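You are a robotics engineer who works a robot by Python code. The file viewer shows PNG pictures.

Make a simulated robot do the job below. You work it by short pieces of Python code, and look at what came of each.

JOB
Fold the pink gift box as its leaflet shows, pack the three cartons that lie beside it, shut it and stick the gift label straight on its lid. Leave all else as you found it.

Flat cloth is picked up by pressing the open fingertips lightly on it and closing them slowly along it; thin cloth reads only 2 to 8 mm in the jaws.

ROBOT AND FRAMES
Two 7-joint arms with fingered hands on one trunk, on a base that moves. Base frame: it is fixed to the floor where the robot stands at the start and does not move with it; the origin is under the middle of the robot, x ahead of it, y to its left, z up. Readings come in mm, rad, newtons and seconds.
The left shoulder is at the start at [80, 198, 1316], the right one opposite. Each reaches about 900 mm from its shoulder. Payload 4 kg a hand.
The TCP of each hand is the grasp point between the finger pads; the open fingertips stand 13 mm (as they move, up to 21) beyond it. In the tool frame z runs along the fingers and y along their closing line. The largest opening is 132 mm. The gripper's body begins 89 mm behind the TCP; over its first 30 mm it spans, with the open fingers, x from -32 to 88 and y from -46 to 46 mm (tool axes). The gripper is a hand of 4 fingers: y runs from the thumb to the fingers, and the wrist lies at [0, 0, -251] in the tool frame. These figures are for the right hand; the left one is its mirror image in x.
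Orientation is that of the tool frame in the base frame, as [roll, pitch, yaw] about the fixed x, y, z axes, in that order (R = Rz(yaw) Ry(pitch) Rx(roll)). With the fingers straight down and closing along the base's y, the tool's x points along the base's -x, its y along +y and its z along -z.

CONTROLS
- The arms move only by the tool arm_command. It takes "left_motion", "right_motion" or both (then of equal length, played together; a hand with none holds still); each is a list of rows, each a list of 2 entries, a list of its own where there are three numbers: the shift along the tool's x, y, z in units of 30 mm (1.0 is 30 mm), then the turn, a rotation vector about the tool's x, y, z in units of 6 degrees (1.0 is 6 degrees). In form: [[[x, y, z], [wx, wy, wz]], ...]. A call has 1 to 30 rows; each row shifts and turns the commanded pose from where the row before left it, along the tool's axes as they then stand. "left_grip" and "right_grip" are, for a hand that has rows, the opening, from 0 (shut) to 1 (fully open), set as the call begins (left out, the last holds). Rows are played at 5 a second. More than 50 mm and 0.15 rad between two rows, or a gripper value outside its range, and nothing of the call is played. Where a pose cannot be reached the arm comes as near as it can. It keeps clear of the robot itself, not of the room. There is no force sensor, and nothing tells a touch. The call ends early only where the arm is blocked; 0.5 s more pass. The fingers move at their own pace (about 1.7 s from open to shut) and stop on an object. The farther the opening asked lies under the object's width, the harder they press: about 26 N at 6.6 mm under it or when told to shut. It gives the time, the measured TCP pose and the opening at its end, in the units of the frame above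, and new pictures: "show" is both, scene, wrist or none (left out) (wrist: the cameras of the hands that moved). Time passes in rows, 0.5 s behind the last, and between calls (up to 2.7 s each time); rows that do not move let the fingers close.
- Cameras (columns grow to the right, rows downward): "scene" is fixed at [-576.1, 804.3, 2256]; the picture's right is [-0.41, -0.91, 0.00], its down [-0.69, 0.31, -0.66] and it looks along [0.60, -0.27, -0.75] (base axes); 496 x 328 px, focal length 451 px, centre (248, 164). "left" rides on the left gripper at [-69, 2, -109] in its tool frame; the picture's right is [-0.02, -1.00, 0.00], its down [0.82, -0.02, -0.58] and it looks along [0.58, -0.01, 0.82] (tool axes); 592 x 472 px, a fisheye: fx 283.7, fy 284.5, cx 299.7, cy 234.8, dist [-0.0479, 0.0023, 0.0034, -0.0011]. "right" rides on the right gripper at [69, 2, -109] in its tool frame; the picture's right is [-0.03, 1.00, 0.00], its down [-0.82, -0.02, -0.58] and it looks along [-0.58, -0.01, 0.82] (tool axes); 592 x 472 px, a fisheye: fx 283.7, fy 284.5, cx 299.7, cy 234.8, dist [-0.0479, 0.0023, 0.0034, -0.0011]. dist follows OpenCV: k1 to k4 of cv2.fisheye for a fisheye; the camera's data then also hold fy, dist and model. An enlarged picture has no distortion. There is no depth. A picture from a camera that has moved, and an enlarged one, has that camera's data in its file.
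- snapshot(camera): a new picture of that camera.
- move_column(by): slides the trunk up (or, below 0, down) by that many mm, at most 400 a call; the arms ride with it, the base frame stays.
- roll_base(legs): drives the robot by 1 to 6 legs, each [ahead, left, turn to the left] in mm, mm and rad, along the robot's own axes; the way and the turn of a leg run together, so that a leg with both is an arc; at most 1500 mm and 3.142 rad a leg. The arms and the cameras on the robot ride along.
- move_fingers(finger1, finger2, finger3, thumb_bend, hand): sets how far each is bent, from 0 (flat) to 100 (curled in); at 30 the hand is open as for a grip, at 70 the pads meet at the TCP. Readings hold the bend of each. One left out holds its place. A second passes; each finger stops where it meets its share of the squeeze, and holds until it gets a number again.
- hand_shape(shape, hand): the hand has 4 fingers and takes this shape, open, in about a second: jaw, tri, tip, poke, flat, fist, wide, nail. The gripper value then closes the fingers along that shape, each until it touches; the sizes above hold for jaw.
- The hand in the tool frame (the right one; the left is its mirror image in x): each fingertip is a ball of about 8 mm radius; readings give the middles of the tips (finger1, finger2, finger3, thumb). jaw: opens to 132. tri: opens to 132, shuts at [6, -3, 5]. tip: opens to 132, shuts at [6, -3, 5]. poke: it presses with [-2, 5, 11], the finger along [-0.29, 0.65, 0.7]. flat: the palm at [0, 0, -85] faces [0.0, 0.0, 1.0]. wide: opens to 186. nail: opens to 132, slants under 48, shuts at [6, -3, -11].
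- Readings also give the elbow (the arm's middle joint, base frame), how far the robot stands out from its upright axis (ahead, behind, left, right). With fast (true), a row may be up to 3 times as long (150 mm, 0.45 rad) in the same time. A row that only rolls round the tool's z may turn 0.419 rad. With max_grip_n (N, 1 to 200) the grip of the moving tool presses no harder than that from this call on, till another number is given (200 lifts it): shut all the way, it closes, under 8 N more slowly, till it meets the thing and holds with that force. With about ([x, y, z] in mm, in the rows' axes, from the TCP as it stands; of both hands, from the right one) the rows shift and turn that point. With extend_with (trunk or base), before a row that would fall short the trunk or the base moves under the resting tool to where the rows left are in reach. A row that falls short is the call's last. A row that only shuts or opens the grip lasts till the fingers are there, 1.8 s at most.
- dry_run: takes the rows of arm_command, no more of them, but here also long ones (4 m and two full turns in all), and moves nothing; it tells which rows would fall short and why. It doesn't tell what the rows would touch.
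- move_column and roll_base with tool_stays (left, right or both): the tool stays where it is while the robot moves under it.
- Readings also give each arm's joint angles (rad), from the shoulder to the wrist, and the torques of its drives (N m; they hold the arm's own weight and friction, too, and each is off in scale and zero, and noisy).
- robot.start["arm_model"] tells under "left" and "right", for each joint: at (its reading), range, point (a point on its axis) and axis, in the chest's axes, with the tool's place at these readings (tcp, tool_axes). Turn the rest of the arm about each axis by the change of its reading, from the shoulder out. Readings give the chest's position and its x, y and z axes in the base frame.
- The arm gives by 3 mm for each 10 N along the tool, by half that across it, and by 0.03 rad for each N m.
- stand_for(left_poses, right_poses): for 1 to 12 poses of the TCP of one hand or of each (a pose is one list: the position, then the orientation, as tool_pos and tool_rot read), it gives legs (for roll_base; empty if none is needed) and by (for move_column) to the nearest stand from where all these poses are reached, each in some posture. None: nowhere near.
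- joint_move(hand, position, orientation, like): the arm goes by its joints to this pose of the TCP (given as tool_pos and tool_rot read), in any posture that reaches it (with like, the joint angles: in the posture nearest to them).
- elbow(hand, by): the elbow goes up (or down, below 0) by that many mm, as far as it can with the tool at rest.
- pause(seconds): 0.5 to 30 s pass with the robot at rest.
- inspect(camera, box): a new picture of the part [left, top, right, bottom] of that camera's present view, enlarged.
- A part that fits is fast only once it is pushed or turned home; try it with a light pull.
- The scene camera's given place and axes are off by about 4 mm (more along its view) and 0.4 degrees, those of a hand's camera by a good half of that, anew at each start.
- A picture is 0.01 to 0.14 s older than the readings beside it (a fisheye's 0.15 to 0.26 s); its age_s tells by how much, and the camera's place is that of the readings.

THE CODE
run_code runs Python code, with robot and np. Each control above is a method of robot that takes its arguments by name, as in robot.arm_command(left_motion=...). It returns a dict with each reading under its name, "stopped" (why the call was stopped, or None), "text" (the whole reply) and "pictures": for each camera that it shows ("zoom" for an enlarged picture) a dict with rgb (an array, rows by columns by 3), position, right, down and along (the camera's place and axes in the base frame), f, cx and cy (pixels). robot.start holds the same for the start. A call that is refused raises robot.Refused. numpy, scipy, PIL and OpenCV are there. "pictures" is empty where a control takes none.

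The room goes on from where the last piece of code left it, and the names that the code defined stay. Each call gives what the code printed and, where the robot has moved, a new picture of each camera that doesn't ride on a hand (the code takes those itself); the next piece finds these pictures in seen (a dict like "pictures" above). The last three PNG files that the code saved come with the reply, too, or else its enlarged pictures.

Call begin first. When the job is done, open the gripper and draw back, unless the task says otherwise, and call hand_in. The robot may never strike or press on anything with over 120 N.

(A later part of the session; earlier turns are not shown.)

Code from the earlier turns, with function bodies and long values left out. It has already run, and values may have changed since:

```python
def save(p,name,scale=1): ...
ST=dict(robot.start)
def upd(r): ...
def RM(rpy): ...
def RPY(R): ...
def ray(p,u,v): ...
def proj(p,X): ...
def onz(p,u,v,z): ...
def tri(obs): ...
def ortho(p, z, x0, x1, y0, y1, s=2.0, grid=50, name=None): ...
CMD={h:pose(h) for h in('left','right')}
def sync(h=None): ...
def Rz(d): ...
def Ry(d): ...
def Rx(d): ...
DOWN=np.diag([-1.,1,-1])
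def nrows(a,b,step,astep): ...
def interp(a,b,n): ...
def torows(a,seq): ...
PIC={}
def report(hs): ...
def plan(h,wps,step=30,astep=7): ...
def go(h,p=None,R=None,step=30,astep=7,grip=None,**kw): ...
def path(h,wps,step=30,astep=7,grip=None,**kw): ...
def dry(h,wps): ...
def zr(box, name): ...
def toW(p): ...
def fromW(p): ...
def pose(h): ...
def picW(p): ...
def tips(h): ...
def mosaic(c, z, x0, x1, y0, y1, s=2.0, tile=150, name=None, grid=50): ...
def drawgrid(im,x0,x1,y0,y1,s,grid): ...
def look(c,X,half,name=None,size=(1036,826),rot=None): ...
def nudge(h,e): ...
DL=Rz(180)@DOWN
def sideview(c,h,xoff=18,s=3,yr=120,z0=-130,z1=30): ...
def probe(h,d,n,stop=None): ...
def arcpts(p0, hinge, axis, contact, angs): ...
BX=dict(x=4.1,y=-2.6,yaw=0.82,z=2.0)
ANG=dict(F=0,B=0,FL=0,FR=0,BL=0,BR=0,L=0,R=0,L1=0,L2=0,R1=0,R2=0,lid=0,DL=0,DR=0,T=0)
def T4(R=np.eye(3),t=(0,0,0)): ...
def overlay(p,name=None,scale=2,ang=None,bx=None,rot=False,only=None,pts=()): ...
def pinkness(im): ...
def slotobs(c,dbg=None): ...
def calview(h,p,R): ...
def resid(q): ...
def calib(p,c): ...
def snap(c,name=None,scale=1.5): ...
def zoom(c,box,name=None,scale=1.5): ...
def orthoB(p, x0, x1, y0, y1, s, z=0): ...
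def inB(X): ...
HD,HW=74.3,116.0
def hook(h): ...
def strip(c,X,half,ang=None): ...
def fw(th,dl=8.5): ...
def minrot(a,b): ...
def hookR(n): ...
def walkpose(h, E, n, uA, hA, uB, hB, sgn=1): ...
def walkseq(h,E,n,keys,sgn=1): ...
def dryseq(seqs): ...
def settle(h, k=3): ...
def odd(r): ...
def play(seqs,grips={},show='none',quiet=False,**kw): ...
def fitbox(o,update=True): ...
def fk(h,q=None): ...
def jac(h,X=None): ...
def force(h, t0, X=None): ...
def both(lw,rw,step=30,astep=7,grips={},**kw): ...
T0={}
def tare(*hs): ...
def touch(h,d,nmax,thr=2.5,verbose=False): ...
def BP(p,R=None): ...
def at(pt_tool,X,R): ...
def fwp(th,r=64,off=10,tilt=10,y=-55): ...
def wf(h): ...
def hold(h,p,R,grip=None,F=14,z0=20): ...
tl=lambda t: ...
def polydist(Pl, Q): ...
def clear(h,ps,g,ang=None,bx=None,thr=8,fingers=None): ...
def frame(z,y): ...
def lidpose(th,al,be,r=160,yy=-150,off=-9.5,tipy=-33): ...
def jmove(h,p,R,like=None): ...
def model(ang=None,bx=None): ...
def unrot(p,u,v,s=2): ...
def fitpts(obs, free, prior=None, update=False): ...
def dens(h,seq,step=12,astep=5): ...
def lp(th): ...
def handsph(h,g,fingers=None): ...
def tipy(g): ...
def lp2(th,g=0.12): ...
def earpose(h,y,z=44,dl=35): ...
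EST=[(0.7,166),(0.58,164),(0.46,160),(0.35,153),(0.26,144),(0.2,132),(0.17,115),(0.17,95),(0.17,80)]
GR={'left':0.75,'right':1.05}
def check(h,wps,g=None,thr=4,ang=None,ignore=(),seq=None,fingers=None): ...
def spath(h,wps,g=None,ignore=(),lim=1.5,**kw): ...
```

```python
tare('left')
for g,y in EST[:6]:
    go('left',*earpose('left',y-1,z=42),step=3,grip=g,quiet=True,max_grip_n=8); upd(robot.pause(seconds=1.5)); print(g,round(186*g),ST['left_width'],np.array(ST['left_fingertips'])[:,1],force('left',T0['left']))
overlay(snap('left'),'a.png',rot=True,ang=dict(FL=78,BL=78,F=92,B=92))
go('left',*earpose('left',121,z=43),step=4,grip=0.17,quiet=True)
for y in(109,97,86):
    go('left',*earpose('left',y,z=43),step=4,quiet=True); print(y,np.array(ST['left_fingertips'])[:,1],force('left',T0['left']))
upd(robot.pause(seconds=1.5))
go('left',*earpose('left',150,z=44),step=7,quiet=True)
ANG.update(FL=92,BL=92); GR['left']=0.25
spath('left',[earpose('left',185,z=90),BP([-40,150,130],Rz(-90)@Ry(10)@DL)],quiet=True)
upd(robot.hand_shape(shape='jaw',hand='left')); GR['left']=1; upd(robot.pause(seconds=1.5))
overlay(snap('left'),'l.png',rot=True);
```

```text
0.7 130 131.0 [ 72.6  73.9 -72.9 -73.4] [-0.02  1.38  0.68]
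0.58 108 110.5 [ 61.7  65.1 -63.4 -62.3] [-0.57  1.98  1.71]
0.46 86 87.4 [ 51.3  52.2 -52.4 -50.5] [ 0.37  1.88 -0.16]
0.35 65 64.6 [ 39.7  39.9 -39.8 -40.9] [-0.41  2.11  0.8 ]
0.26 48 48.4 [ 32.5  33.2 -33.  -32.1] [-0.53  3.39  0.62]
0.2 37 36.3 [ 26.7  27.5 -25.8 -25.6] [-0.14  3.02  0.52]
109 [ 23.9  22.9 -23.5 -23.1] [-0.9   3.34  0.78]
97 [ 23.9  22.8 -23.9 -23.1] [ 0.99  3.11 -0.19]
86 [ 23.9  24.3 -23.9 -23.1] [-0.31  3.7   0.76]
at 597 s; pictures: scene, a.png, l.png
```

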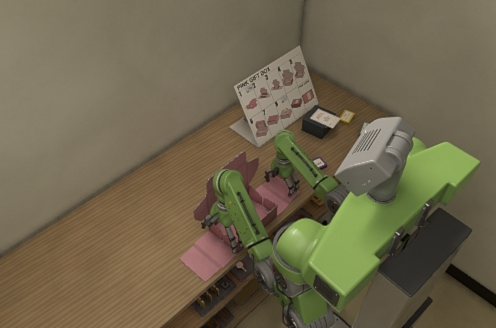

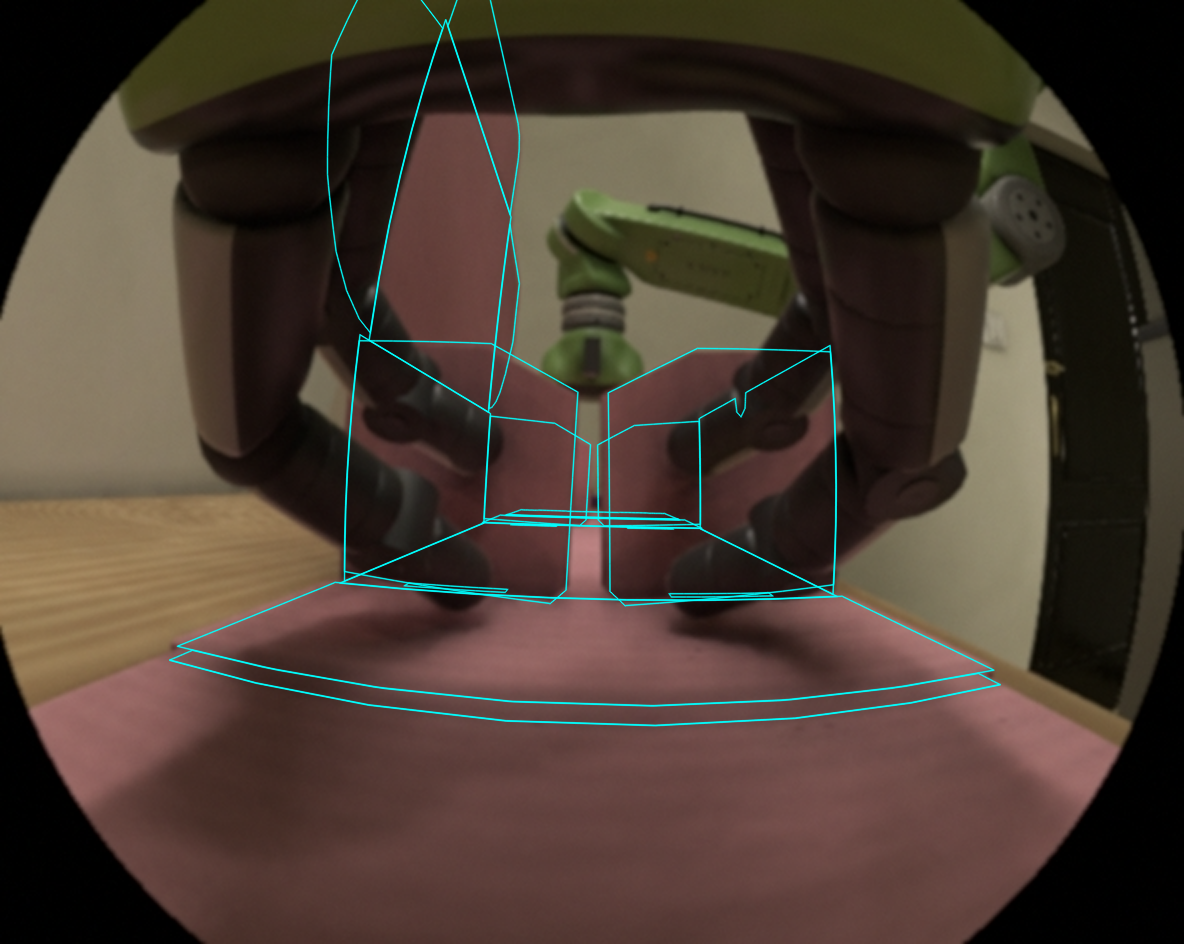

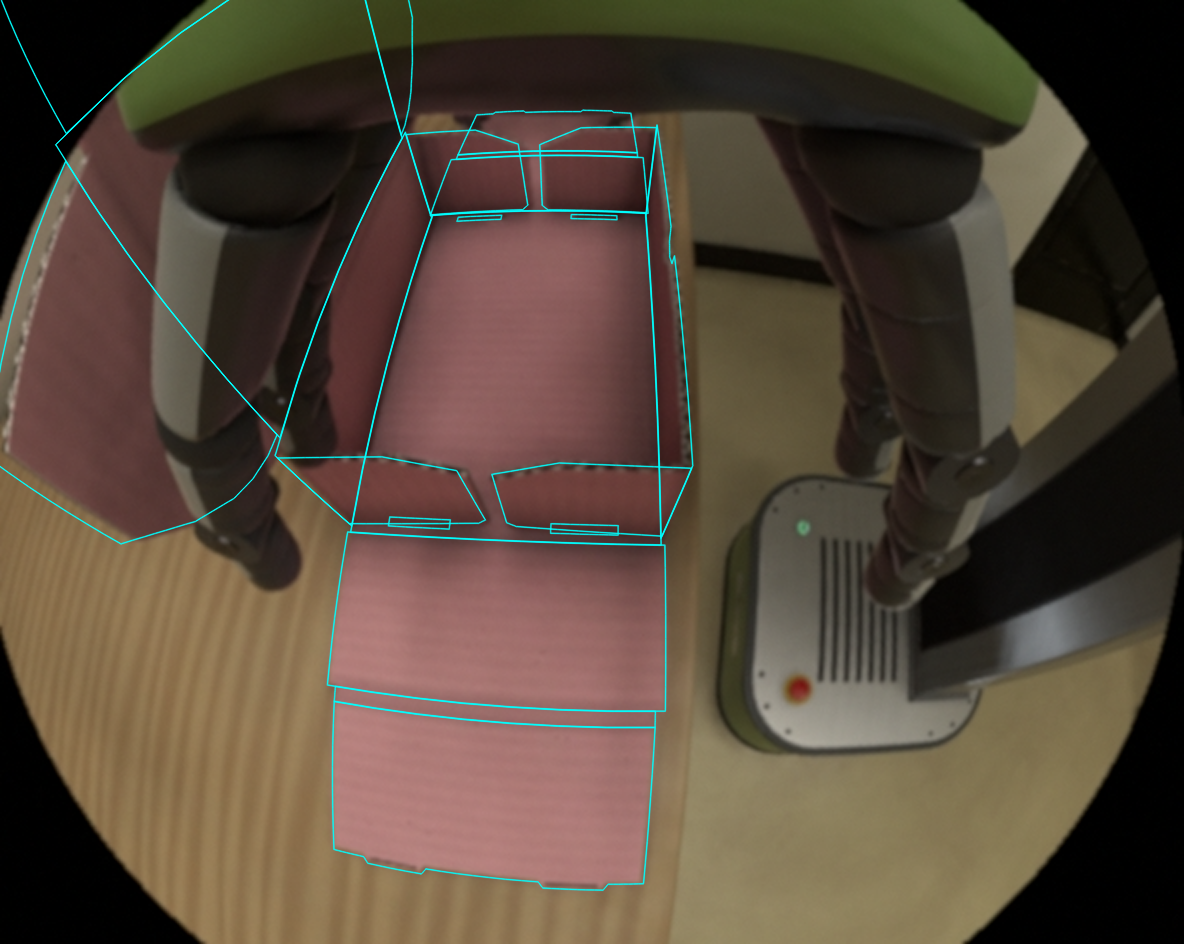

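```python
ANG.update(F=91,B=87.5,FL=91,BL=91)
def sidepose(h,ph,al,r=135,off=-9.5,tipy=33,x=-25,be=0):
    # outer fingertips on the outer face of the (straight) side chain at angle ph
    s=-1 if h=='right' else 1; t=np.radians(ph); er=np.array([0,s*np.cos(t),np.sin(t)]); en=np.array([0,-s*np.sin(t),np.cos(t)]); a=np.radians(al)
    R=frame(-np.cos(a)*er-np.sin(a)*en+np.array([be,0,0]),en)
    return at((0,-tipy,5),inB(np.array([x,s*HW,0])+r*er+off*en),Rz(BX['yaw'])@R)
go('right',CMD['right'][0]+[0,0,30],step=8,quiet=True)
spath('right',[sidepose('right',0,40,r=200,off=50,x=-28)],grip=0.4,quiet=True,max_grip_n=200)
Rp=Ry(1)@Rz(-90)@DL; pin=BP([-HD+0.8,0,45],Rp)
spath('left',[BP([-HD,100,125],Rp),BP([-HD,0,115],Rp)],grip=0.4,quiet=True,max_grip_n=20)
spath('left',[pin],step=12)
go('left',grip=0,quiet=True); upd(robot.pause(seconds=1)); print(ST['left_fingertips'])
OLD=dict(BX); BX.update(x=-90,y=-4,yaw=2.5)
pin=BP([-HD+0.8,0,45],Rp)
go('left',CMD['left'][0]+[3,0,25],step=6,quiet=True)
go('left',pin[0]+[8,0,52],pin[1],step=6,astep=2)
upd(robot.pause(seconds=.5))
overlay(snap('right'),'r.png',rot=True,bx=dict(pitch=18,z=26,x=BX['x']-4)); snap('scene'); look('scene',inB([0,0,80]),110,'s.png');
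```

```text
Traceback (most recent call last):
  File "code76", line 11, in <module>
    spath('left',[BP([-HD,100,125],Rp),BP([-HD,0,115],Rp)],grip=0.4,quiet=True,max_grip_n=20)
    ~~~~~^^^^^^^^^^^^^^^^^^^^^^^^^^^^^^^^^^^^^^^^^^^^^^^^^^^^^^^^^^^^^^^^^^^^^^^^^^^^^^^^^^^^
  File "code73", line 13, in spath
    if 'every row' not in t: raise RuntimeError(t)
                             ^^^^^^^^^^^^^^^^^^^^^
RuntimeError: left hand would fall short: row 1 (row 1: joint 3, 6 at its end (1 is at the shoulder); short by 21.0 mm and 0.052 rad; another posture of the arm reaches the last pose; with extend_with the robot looks for a place from which the rows are in reach)
at 604 s; pictures: scene
```

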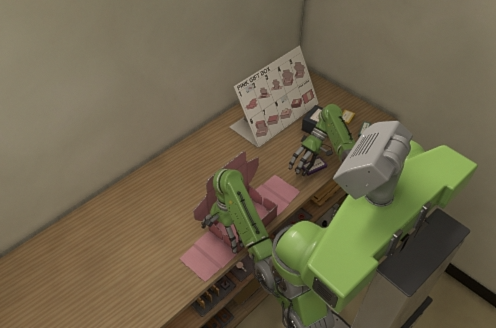

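```python
print(ST['chest position'])
r=upd(robot.move_column(by=60,tool_stays='both')); print(odd(r),r['stopped'],ST['chest position']); report(['left','right'])
spath('left',[BP([-HD,100,120],Rp),BP([-HD,0,112],Rp)],grip=0.4,quiet=True,max_grip_n=20)
spath('left',[pin],step=12)
go('left',grip=0,quiet=True); upd(robot.pause(seconds=1)); print(ST['left_fingertips'])
OLD=dict(BX); BX.update(x=-90,y=-4,yaw=2.5)
pin=BP([-HD+0.8,0,45],Rp)
go('left',CMD['left'][0]+[3,0,25],step=6,quiet=True)
go('left',pin[0]+[8,0,52],pin[1],step=6,astep=2)
upd(robot.pause(seconds=.5))
overlay(snap('right'),'r.png',rot=True,bx=dict(pitch=18,z=26,x=BX['x']-4)); snap('scene'); look('scene',inB([0,0,80]),110,'s.png');
```

```text
[-161.7, 258.4, 1259.1]
right hand out of reach, approached as far as the arm can: row 1 None [-161.5, 258.4, 1262.5]
left pos [-160.4   139.41  130.6 ] err [ 1.04 -1.48 -1.4 ] aerr [0.19 0.05 0.09] w 130.9 t 605.3
right pos [-103.78 -304.62   80.2 ] err [-0.12 -0.46 -0.29] aerr [-0.53  0.06  0.13] w 52.3 t 605.3
left pos [-178.91  -11.83   44.  ] err [ 0.52 -0.08 -3.  ] aerr [0.16 0.14 0.03] w 52.9 t 609.5
[[-18.0, 7.8, 5.1], [18.1, 7.3, 4.4], [17.9, -6.0, 4.5], [-17.2, -5.7, 4.3]]
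left pos [-154.56   -8.31   96.9 ] err [ 0.87 -1.11 -2.1 ] aerr [0.04 0.41 0.41] w 0.2 t 615.8
at 616 s; pictures: scene, r.png, s.png
```

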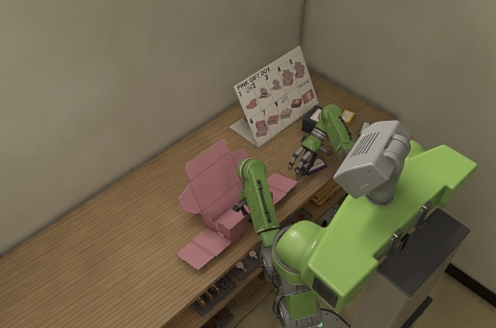

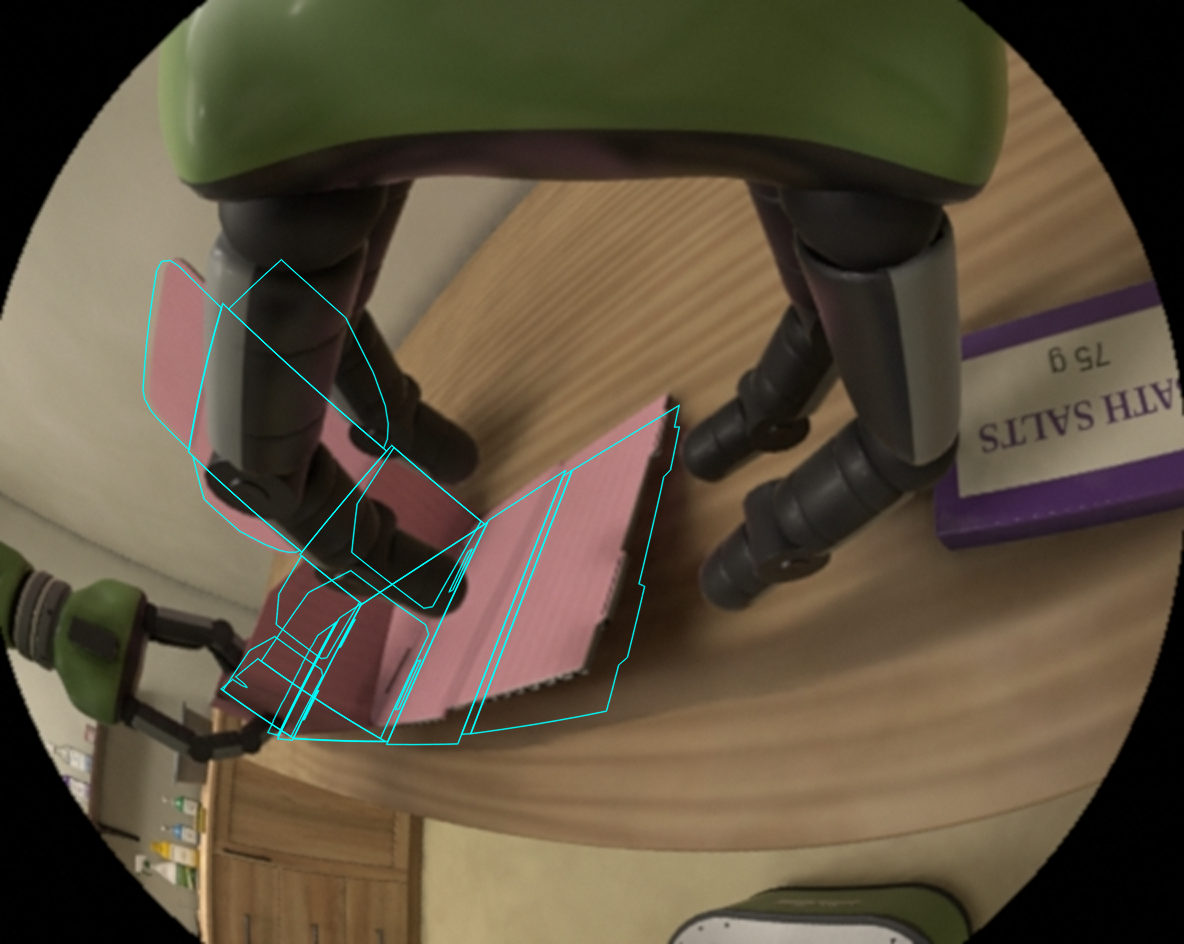

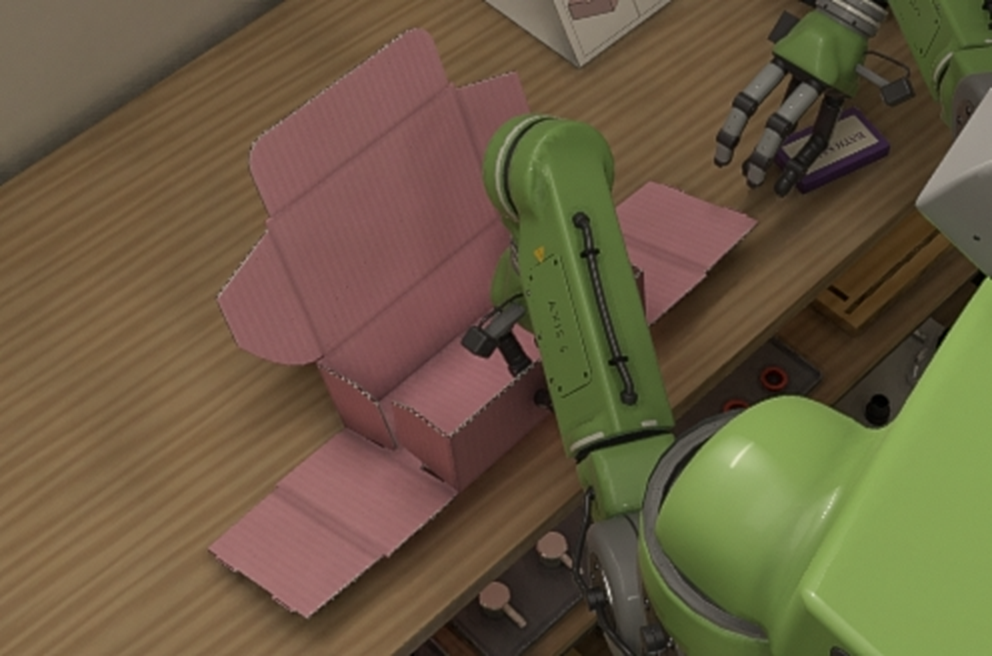

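```python
p=PIC['right']; FLAT=dict(BX); BX.update(pitch=18,z=26,x=BX['x']-4)
obs=[(p,unrot(p,588,671),'R2',(73,-69)),(p,unrot(p,668,397),'R2',(73,69)),(p,unrot(p,443,716),'R',(75.3,-76)),(p,unrot(p,385,726),'R',(0,-76)),(p,unrot(p,624,551),'R2',(73,-24.5)),(p,unrot(p,561,464),'R',(75.3,76))]
d=fitpts(obs,['x','y','z','yaw','pitch','roll'],prior=dict(roll=0.5,y=0.3),update=True); RAMP=dict(BX)
F,P=model(); print(P['R2'][[1,-2]],P['floor'])
BX.update(FLAT)
w=[sidepose('right',0,40,r=180,off=9.5,x=-28),sidepose('right',0,40,r=134,off=9.5,x=-28)]
for ps in w: print(ps[0],clear('right',ps,0.4,bx=RAMP,thr=15))
print(dry('right',w),ST['right_joint angles'])
overlay(p,'r.png',rot=True,bx=RAMP);
```

```text
{'x': -88.4, 'y': 1.6, 'z': 23.7, 'yaw': 3.4, 'pitch': 20.2, 'roll': -0.8} res [0.7 0.8 2.  1.7 0.8 0.8]
[[-135.64 -273.16   51.08]
 [  -6.35 -265.48    3.43]] [[-150.57 -118.29   50.88]
 [ -11.36 -110.02   -0.44]
 [ -26.23  121.49   -3.48]
 [-165.44  113.22   47.84]]
[-105.82 -283.57   39.99] {'R2': (5.8, 'f1.tip'), 'table': (2.6, 'f3.tip')}
[-107.83 -237.62   39.99] {'R1': (11.6, 'f1.tip'), 'R2': (6.6, 'f1.tip'), 'table': (2.6, 'f3.tip')}
every row is in reach
right fingertips at the last pose, as now bent (base frame): [[361.0, 210.0, 862.0], [395.0, 222.0, 862.0], [410.0, 180.0, 810.0], [376.0, 168.0, 810.0]] [0.565, 0.358, 1.018, 0.117, 1.85, -2.684, -0.97]
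at 616 s; pictures: scene, r.png
```

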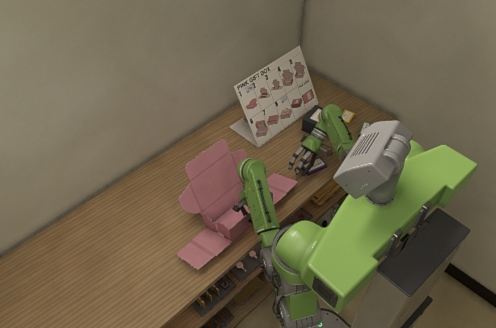

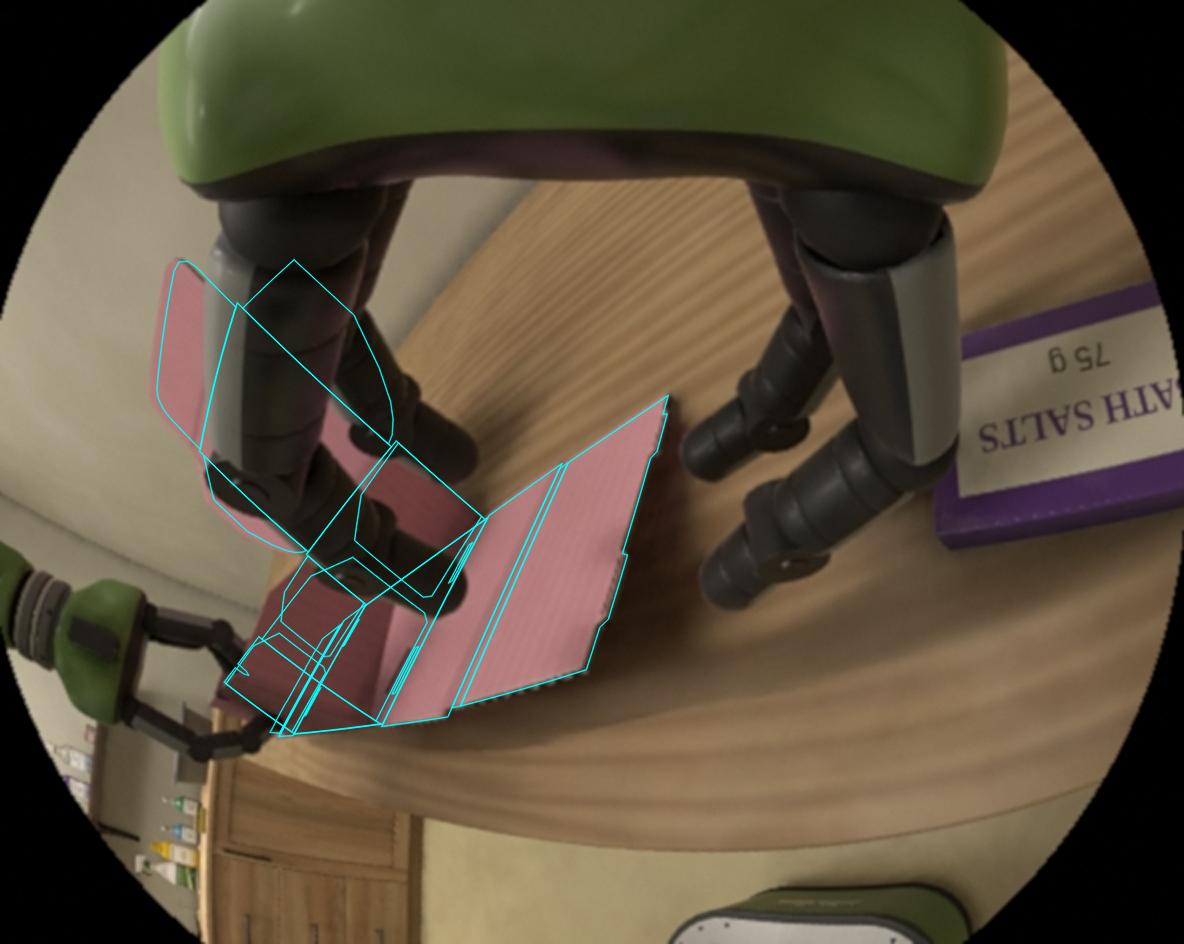

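```python
BX.update(x=-88,y=-1,yaw=3.2)
go('right',*sidepose('right',0,40,r=185,off=9.5,x=-23),step=10,quiet=True)
go('right',*sidepose('right',0,40,r=136,off=9.5,x=-23),step=8)
overlay(snap('right'),'a.png',rot=True,bx=RAMP)
p=CMD['left'][0].copy()
go('left',[p[0]-5,p[1],58],step=7,quiet=True)
touch('left',[0,0,-3],5,thr=3,verbose=True)
go('left',grip=0.35,max_grip_n=200,quiet=True); GR['left']=0.35; upd(robot.pause(seconds=1))
go('left',CMD['left'][0]+[0,0,62],step=15,quiet=True)
w=[BP([-20,60,110],Rz(-90)@DL),BP([-5,68,100],Rz(-90)@DL),BP([-5,68,30],Rz(-90)@DL)]
print(check('left',w,thr=15)); spath('left',w[:1],quiet=True); upd(robot.pause(seconds=.5))
overlay(snap('left'),'l.png',rot=True);overlay(snap('right'),'r.png',rot=True);
```

```text
right pos [ -97.5  -237.03   39.7 ] err [ 0.37 -0.49 -0.29] aerr [-0.47  0.15  0.1 ] w 52.3 t 619.4
[-160.43   -7.21   55.  ] [ 0.53  0.24 -0.7 ] [ 2.26 -0.5  -1.32]
[-160.43   -7.21   52.  ] [ 0.51 -0.8  -1.  ] [ 0.3  -0.29  0.03]
[-160.43   -7.21   49.  ] [ 0.38 -0.23 -0.3 ] [-0.87 -0.   -0.47]
[-160.43   -7.21   46.  ] [ 1.18 -0.69 -1.4 ] [-0.59 -0.15 -0.17]
[-160.43   -7.21   43.  ] [ 0.13 -2.04  0.4 ] [ 0.93 -0.58  2.65]
left NO touch cmd [-160.43   -7.21   43.  ] pos [-160.3    -9.25   43.4 ] f [ 0.93 -0.58  2.65]
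{'F': (4.1, 'f1.prox', 14)}
at 630 s; pictures: scene, a.png, l.png, r.png
```

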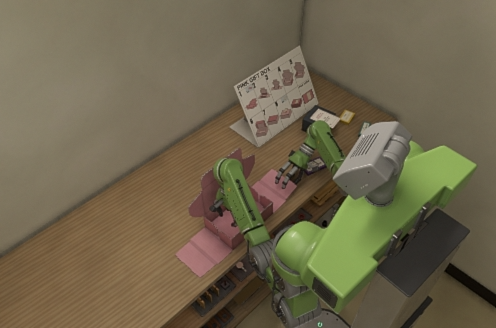

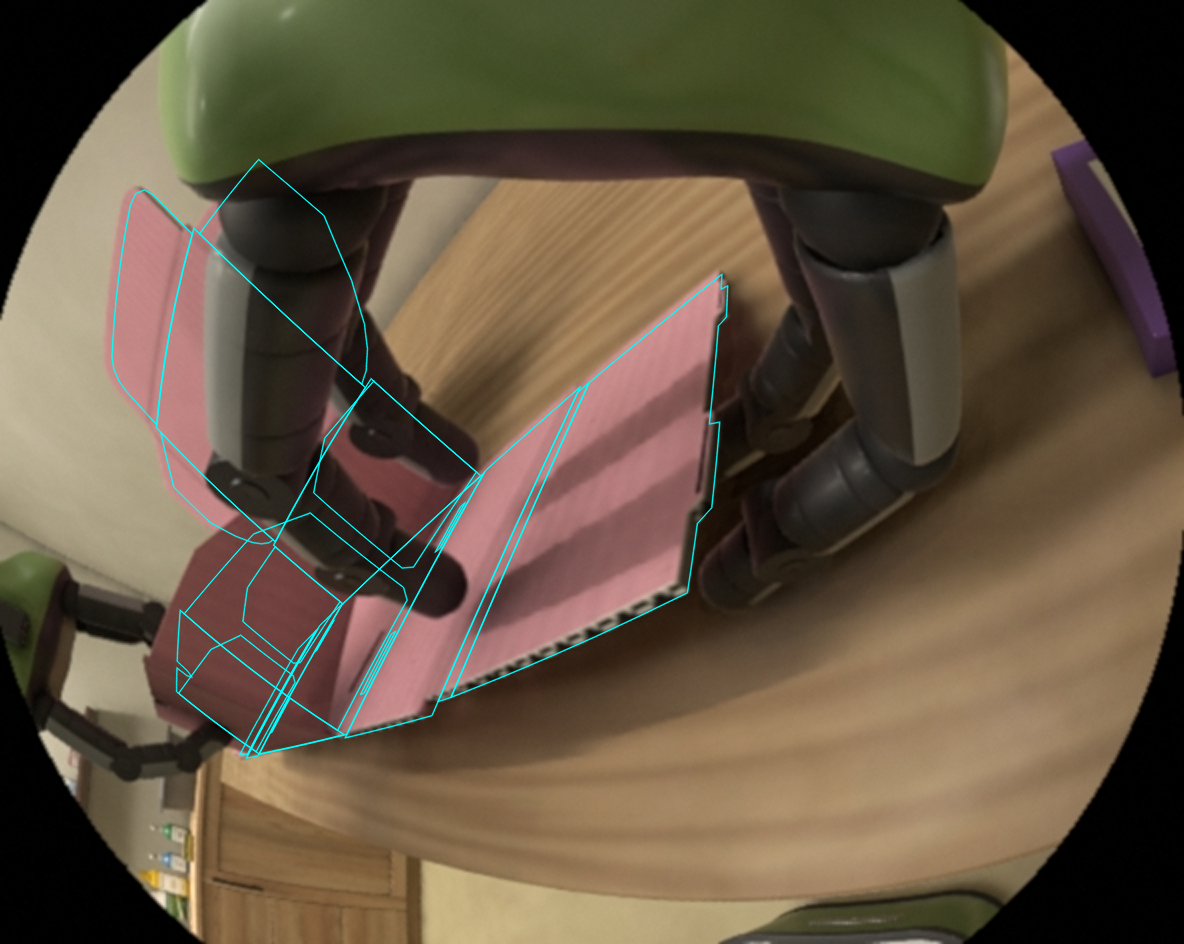

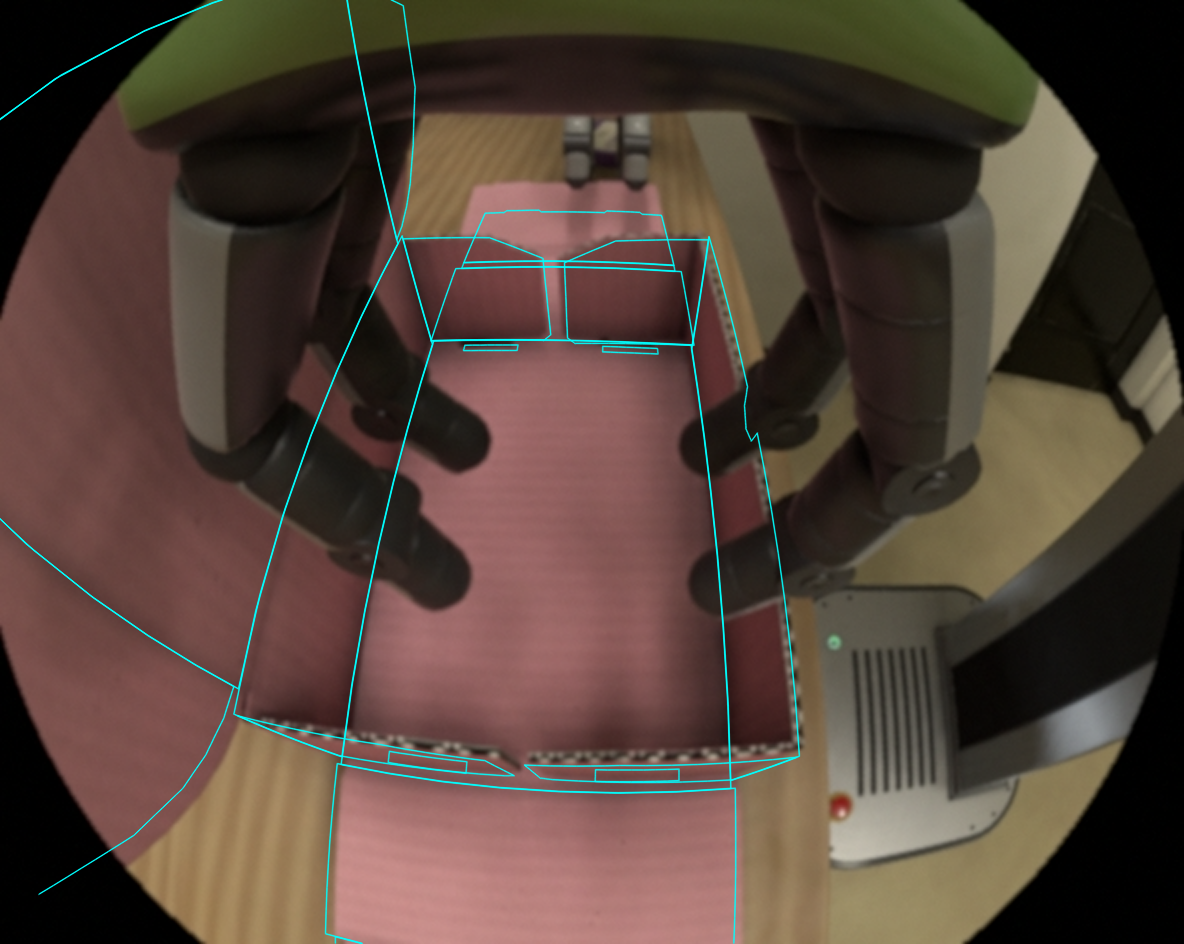

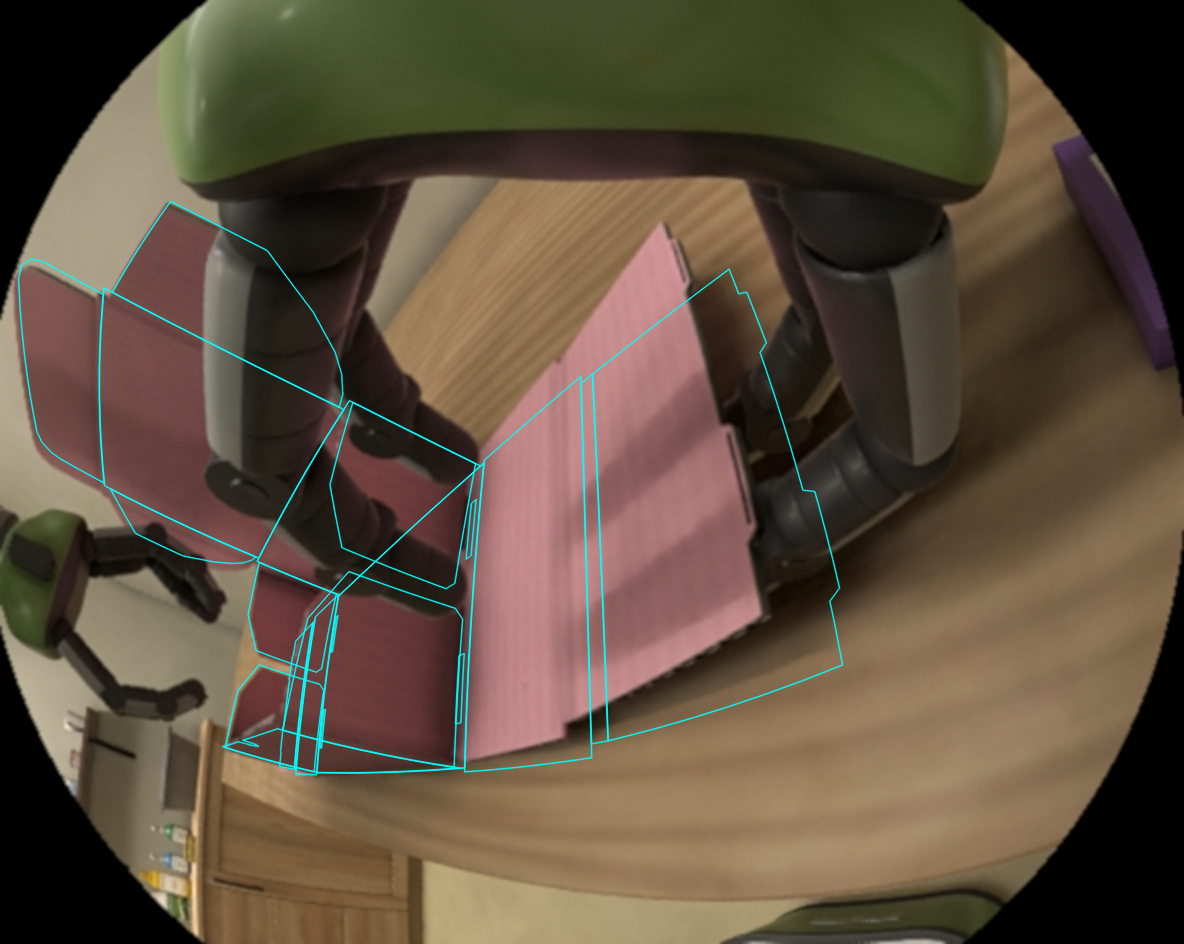

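```python
BX.update(x=-88.5,y=-2.5,yaw=3.2); ANG.update(F=91,B=88.5,R=8)
go('left',*BP([-3,66,105],Rz(-90)@DL),grip=0.3,quiet=True); GR['left']=0.3
spath('left',[BP([0,66,22],Rz(-90)@DL)],step=12,quiet=True); touch('left',[0,0,-2.5],12,thr=17)
def sp(ph,h='right',x=-23):
    return sidepose(h,ph,np.interp(ph,[5,25,90],[38,25,-15]),r=np.interp(ph,[5,25],[136,133]),x=x)
for ph in(8,15,25,45,70,90): print(ph,clear('right',sp(ph),0.4,dict(R=ph),thr=15))
print(dryseq({'right':dens('right',[sp(ph) for ph in range(8,91,4)])}))
o=slotobs('left'); print(len(o)); 
if len(o)>1: fitbox(o,update=False)
overlay(snap('left'),'l.png',rot=True);
```

```text
left touch cmd [-92.18  63.4    9.  ] pos [-90.03  63.02  18.2 ] f [-5.59  0.91 20.31]
8 {'R2': (-1.2, 'th.mid'), 'table': (2.6, 'f3.tip')}
15 {'R2': (0.2, 'th.mid')}
25 {'R2': (0.9, 'f3.tip')}
45 {'R2': (1.0, 'f3.tip')}
70 {'R2': (1.0, 'th.tip')}
90 {'R2': (1.0, 'f3.tip')}
every row is in reach
1
at 636 s; pictures: scene, l.png
```

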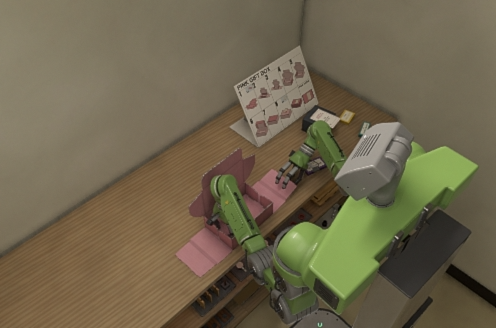

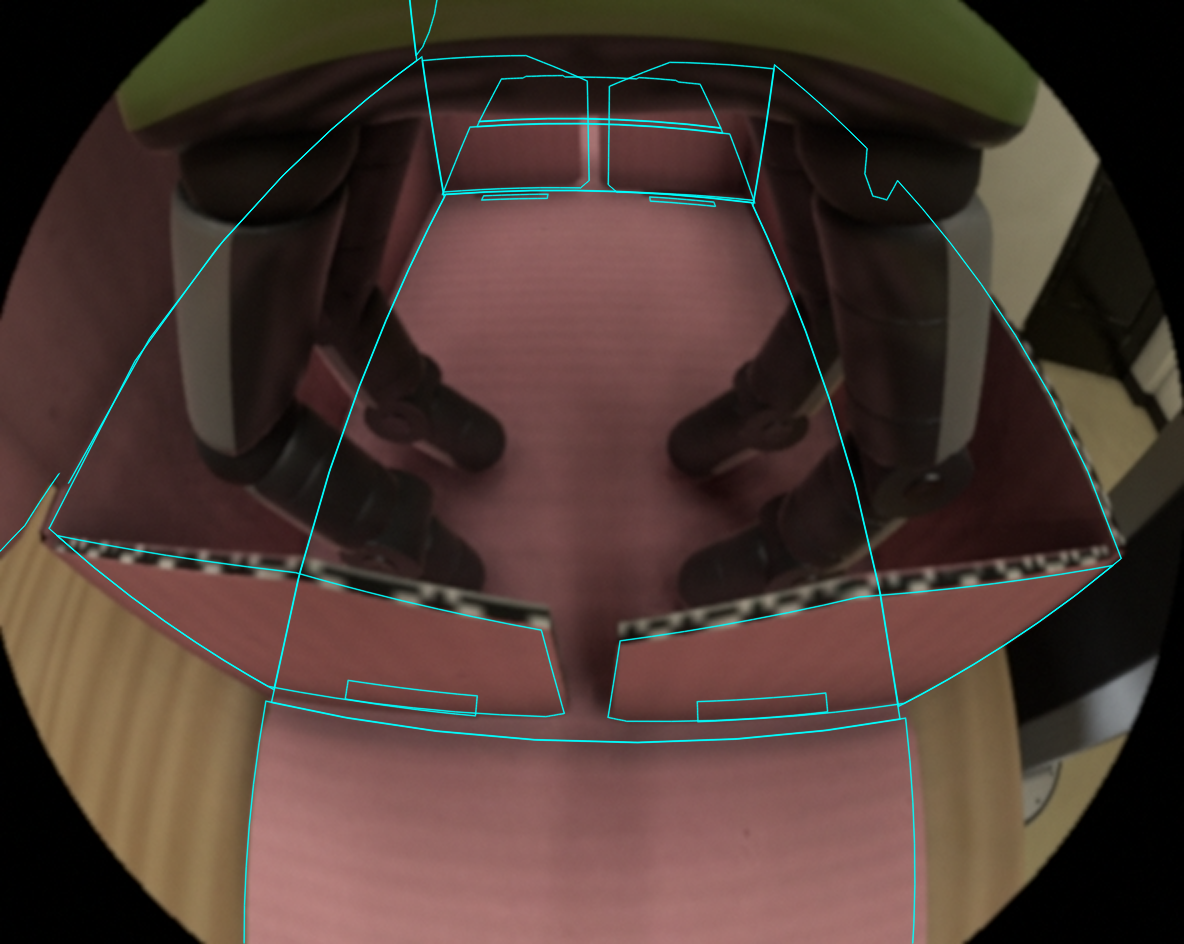

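```python
play({'right':dens('right',[sp(ph) for ph in range(8,61,4)],step=9)})
overlay(snap('right'),'a.png',rot=True,ang=dict(R=60))
play({'right':dens('right',[sp(ph) for ph in range(64,93,4)],step=9)})
overlay(snap('right'),'r.png',rot=True,ang=dict(R=90)); snap('scene'); look('scene',inB([0,-50,80]),70,'s.png');
```

```text
right pos [-105.3  -167.25  130.4 ] err [-2.96 -0.29 -1.25] aerr [-0.61  0.08  0.28] w 52.6 t 642.5
right pos [-107.55  -93.44  146.8 ] err [-1.1   0.02 -0.75] aerr [-0.48  0.14  0.45] w 52.3 t 646.9
at 647 s; pictures: scene, a.png, r.png, s.png
```

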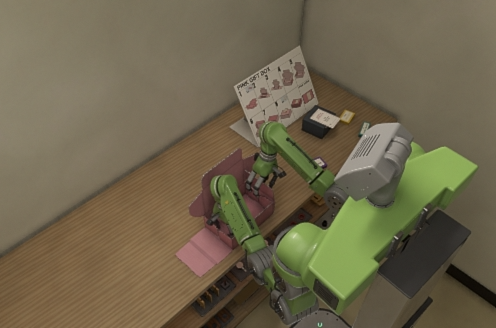

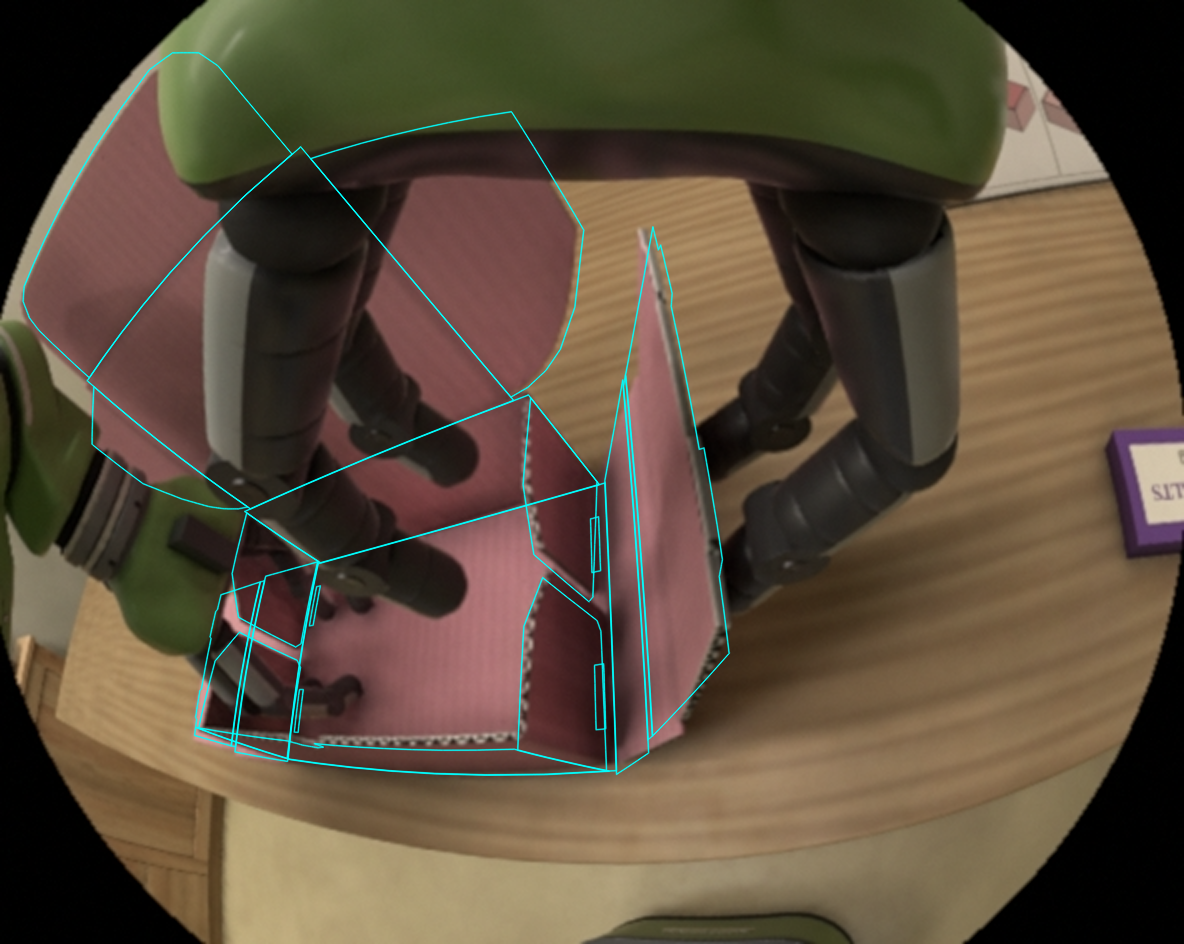

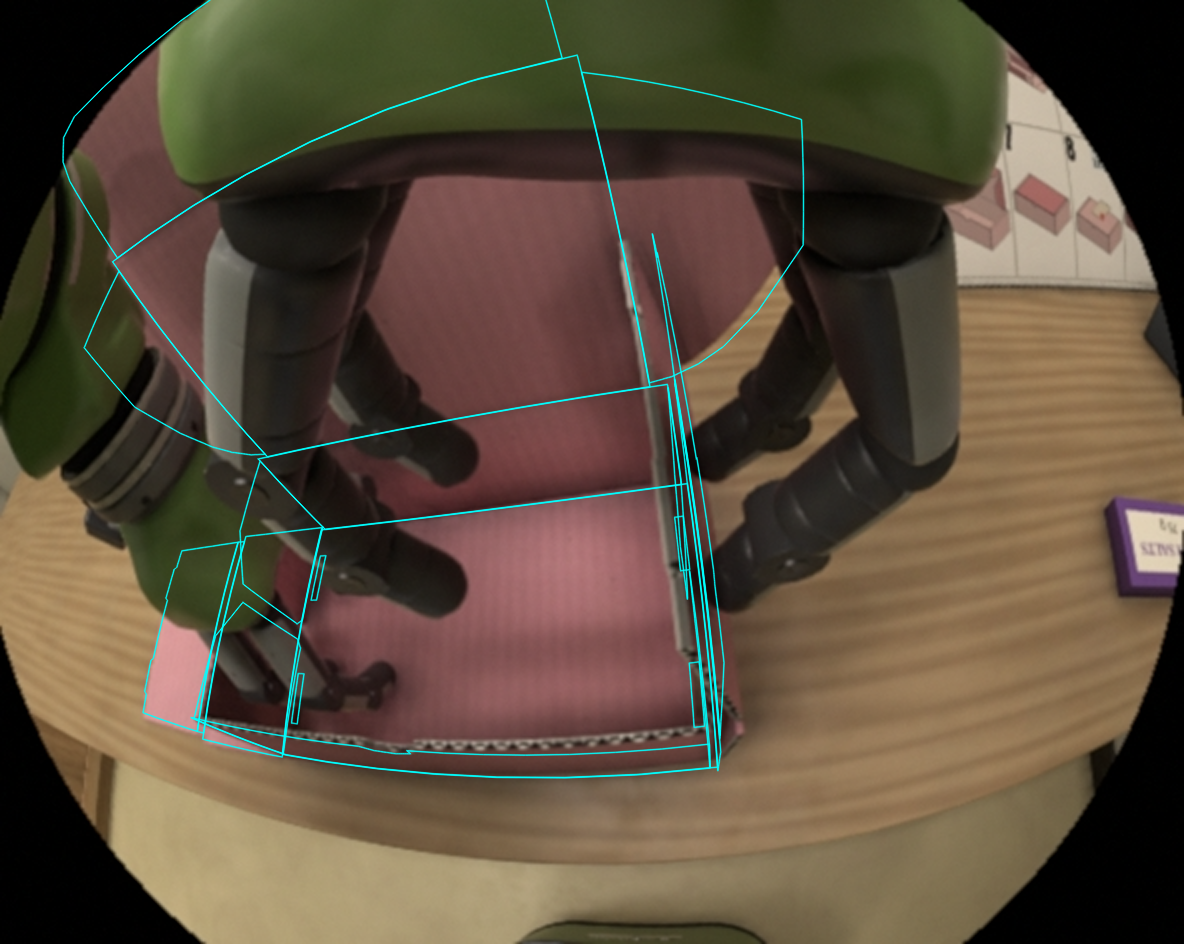

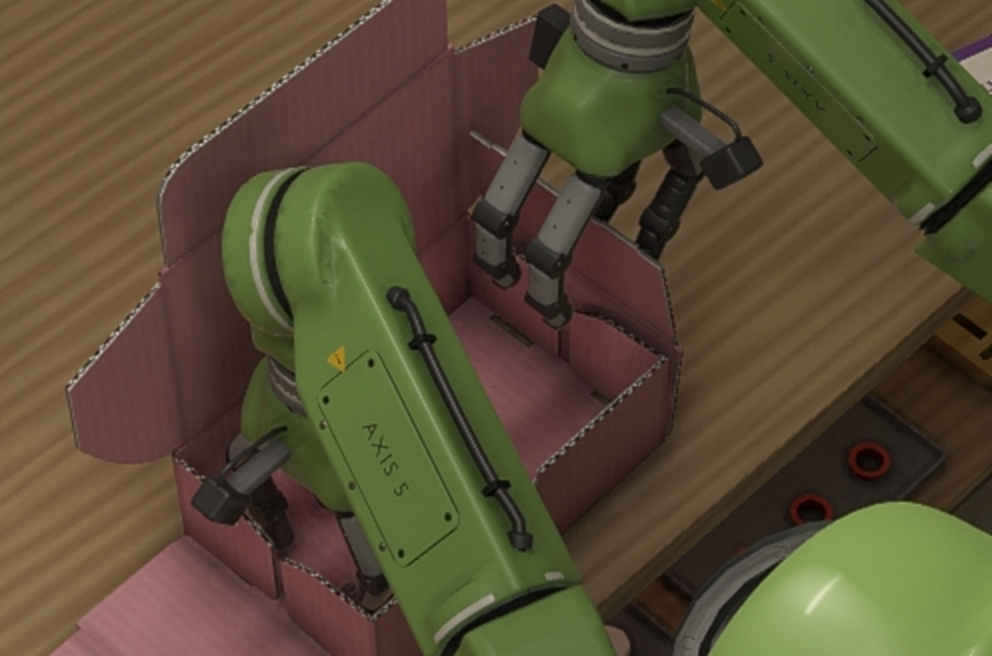

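```python
play({'right':dens('right',[sp(ph) for ph in range(88,39,-4)],step=12)},quiet=True)
go('right',*sidepose('right',42,15,r=185,x=-23,off=-20),step=10,quiet=True); upd(robot.pause(seconds=.5))
overlay(snap('right'),'r.png',rot=True,ang=dict(R=45,R1=2,R2=2))
def chain(ph,ga):
    # (s inward, z) of the second spine crease, the inner panel's direction and its outer normal
    dv=lambda a:np.array([-np.cos(np.radians(a)),np.sin(np.radians(a))])
    c=75.3*dv(ph)+7.2*dv(ph+ga/2); return c,dv(ph+ga),dv(ph+ga-90)
def rollpose(h,L,lam,g,x=0):
    s=-1 if h=='right' else 1; l=np.radians(lam)
    R=frame([0,-s*np.sin(l),-np.cos(l)],[0,-s*np.cos(l),np.sin(l)])
    return at((0,tipy(g),5),inB([x,s*(HW-L[0]),L[1]-1]),Rz(BX['yaw'])@R)
def sang(h,ph,ga):
    n='R' if h=='right' else 'L'; return {n:ph,n+'1':ga/2,n+'2':ga/2}
def pushpose(h,ph,ga,lam,g,d):
    c,u,nn=chain(ph,ga); n2=('R' if h=='right' else 'L')+'2'
    for off in np.arange(9,40,0.5):
        ps=rollpose(h,c+d*u+off*nn,lam,g)
        if clear(h,ps,g,sang(h,ph,ga)).get(n2,(9,))[0]>=-0.4: break
    return ps
def pinchpose(h,ga,d,zT,sT=-8.5):
    c,u,nn=chain(90,ga); L=c+d*u+9.3*nn; v=L-np.array([sT,zT]); g=(np.linalg.norm(v)/2-8)/66; lam=np.degrees(np.arctan2(v[1],v[0]))
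    return rollpose(h,L,lam,g),g,lam
PA=[(45,5,62,52),(55,8,57,52),(65,10,52,52),(75,12,46,53),(85,14,40,54),(90,20,36,55),(90,32,33,56),(90,44,30,57),(90,56,28,58),(90,68,26,58),(90,80,24,58)]
PC=[(90,59,62),(100,59,57),(110,58,52),(120,57,47),(130,56,42),(140,54,38),(150,52,34),(158,50,33),(166,48,32)]
G0=0.475
for ph,ga,lam,d in PA: print(ph,ga,clear('right',pushpose('right',ph,ga,lam,G0,d),G0,sang('right',ph,ga),thr=12))
for ga,d,zT in PC:
    ps,g,lam=pinchpose('right',ga,d,zT); print(ga,round(g,3),round(lam,1),clear('right',ps,g,sang('right',90,ga),thr=12))
print(dryseq({'right':plan('right',[pushpose('right',38,5,62,G0,75)],step=100,astep=20)+[pushpose('right',ph,ga,lam,G0,d) for ph,ga,lam,d in PA]+[pinchpose('right',*q)[0] for q in PC]}))
```

```text
45 5 {'R2': (-0.1, 'f2.mid')}
55 8 {'R2': (0.3, 'f2.mid')}
65 10 {'R2': (0.7, 'f1.tip')}
75 12 {'R2': (0.4, 'f1.tip')}
85 14 {'R2': (0.1, 'f1.tip')}
90 20 {'R2': (-0.1, 'f1.tip')}
90 32 {'R2': (-0.4, 'f1.tip')}
90 44 {'R2': (-0.2, 'f1.tip')}
90 56 {'R2': (-0.0, 'f1.tip')}
90 68 {'R': (6.7, 'f3.tip'), 'R1': (6.7, 'f3.tip'), 'R2': (-0.3, 'f1.tip')}
90 80 {'FR': (6.5, 'th.tip'), 'BR': (8.4, 'f3.tip'), 'R': (1.9, 'f3.tip'), 'R1': (3.7, 'f3.tip'), 'R2': (-0.0, 'f1.tip')}
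90 0.467 20.9 {'FR': (2.6, 'th.tip'), 'BR': (4.7, 'f3.tip'), 'R': (-1.6, 'f3.tip'), 'R1': (6.5, 'th.tip'), 'R2': (-1.3, 'f1.tip')}
100 0.461 16.5 {'FR': (2.7, 'th.tip'), 'BR': (4.7, 'f3.tip'), 'R': (-1.6, 'th.tip'), 'R1': (9.9, 'f3.tip'), 'R2': (-1.4, 'f1.tip')}
110 0.439 12.8 {'FR': (2.7, 'th.tip'), 'BR': (4.8, 'f3.tip'), 'R': (-1.5, 'f3.tip'), 'R2': (-1.3, 'f1.tip')}
120 0.407 9.5 {'FR': (2.8, 'th.tip'), 'BR': (4.9, 'f3.tip'), 'R': (-1.4, 'th.tip'), 'R2': (-1.3, 'f2.tip')}
130 0.366 6.7 {'FR': (3.0, 'th.tip'), 'BR': (5.0, 'f3.tip'), 'R': (-1.3, 'f3.tip'), 'R2': (-1.1, 'f2.tip')}
140 0.313 4.4 {'FR': (3.2, 'th.tip'), 'BR': (5.2, 'f3.tip'), 'R': (-1.0, 'th.tip'), 'R2': (-0.8, 'f2.tip')}
150 0.254 3.2 {'FR': (3.5, 'th.tip'), 'BR': (5.5, 'f3.tip'), 'R': (-0.8, 'th.tip'), 'R2': (-0.5, 'f2.tip')}
158 0.204 1.1 {'FR': (3.1, 'th.tip'), 'BR': (5.1, 'f3.tip'), 'R': (-1.2, 'th.tip'), 'R2': (-0.7, 'f2.tip')}
166 0.154 -0.2 {'FR': (2.7, 'th.tip'), 'BR': (4.7, 'f3.tip'), 'R': (-1.6, 'f3.tip'), 'R2': (-1.0, 'f1.tip')}
every row is in reach
at 652 s; pictures: scene, r.png
```

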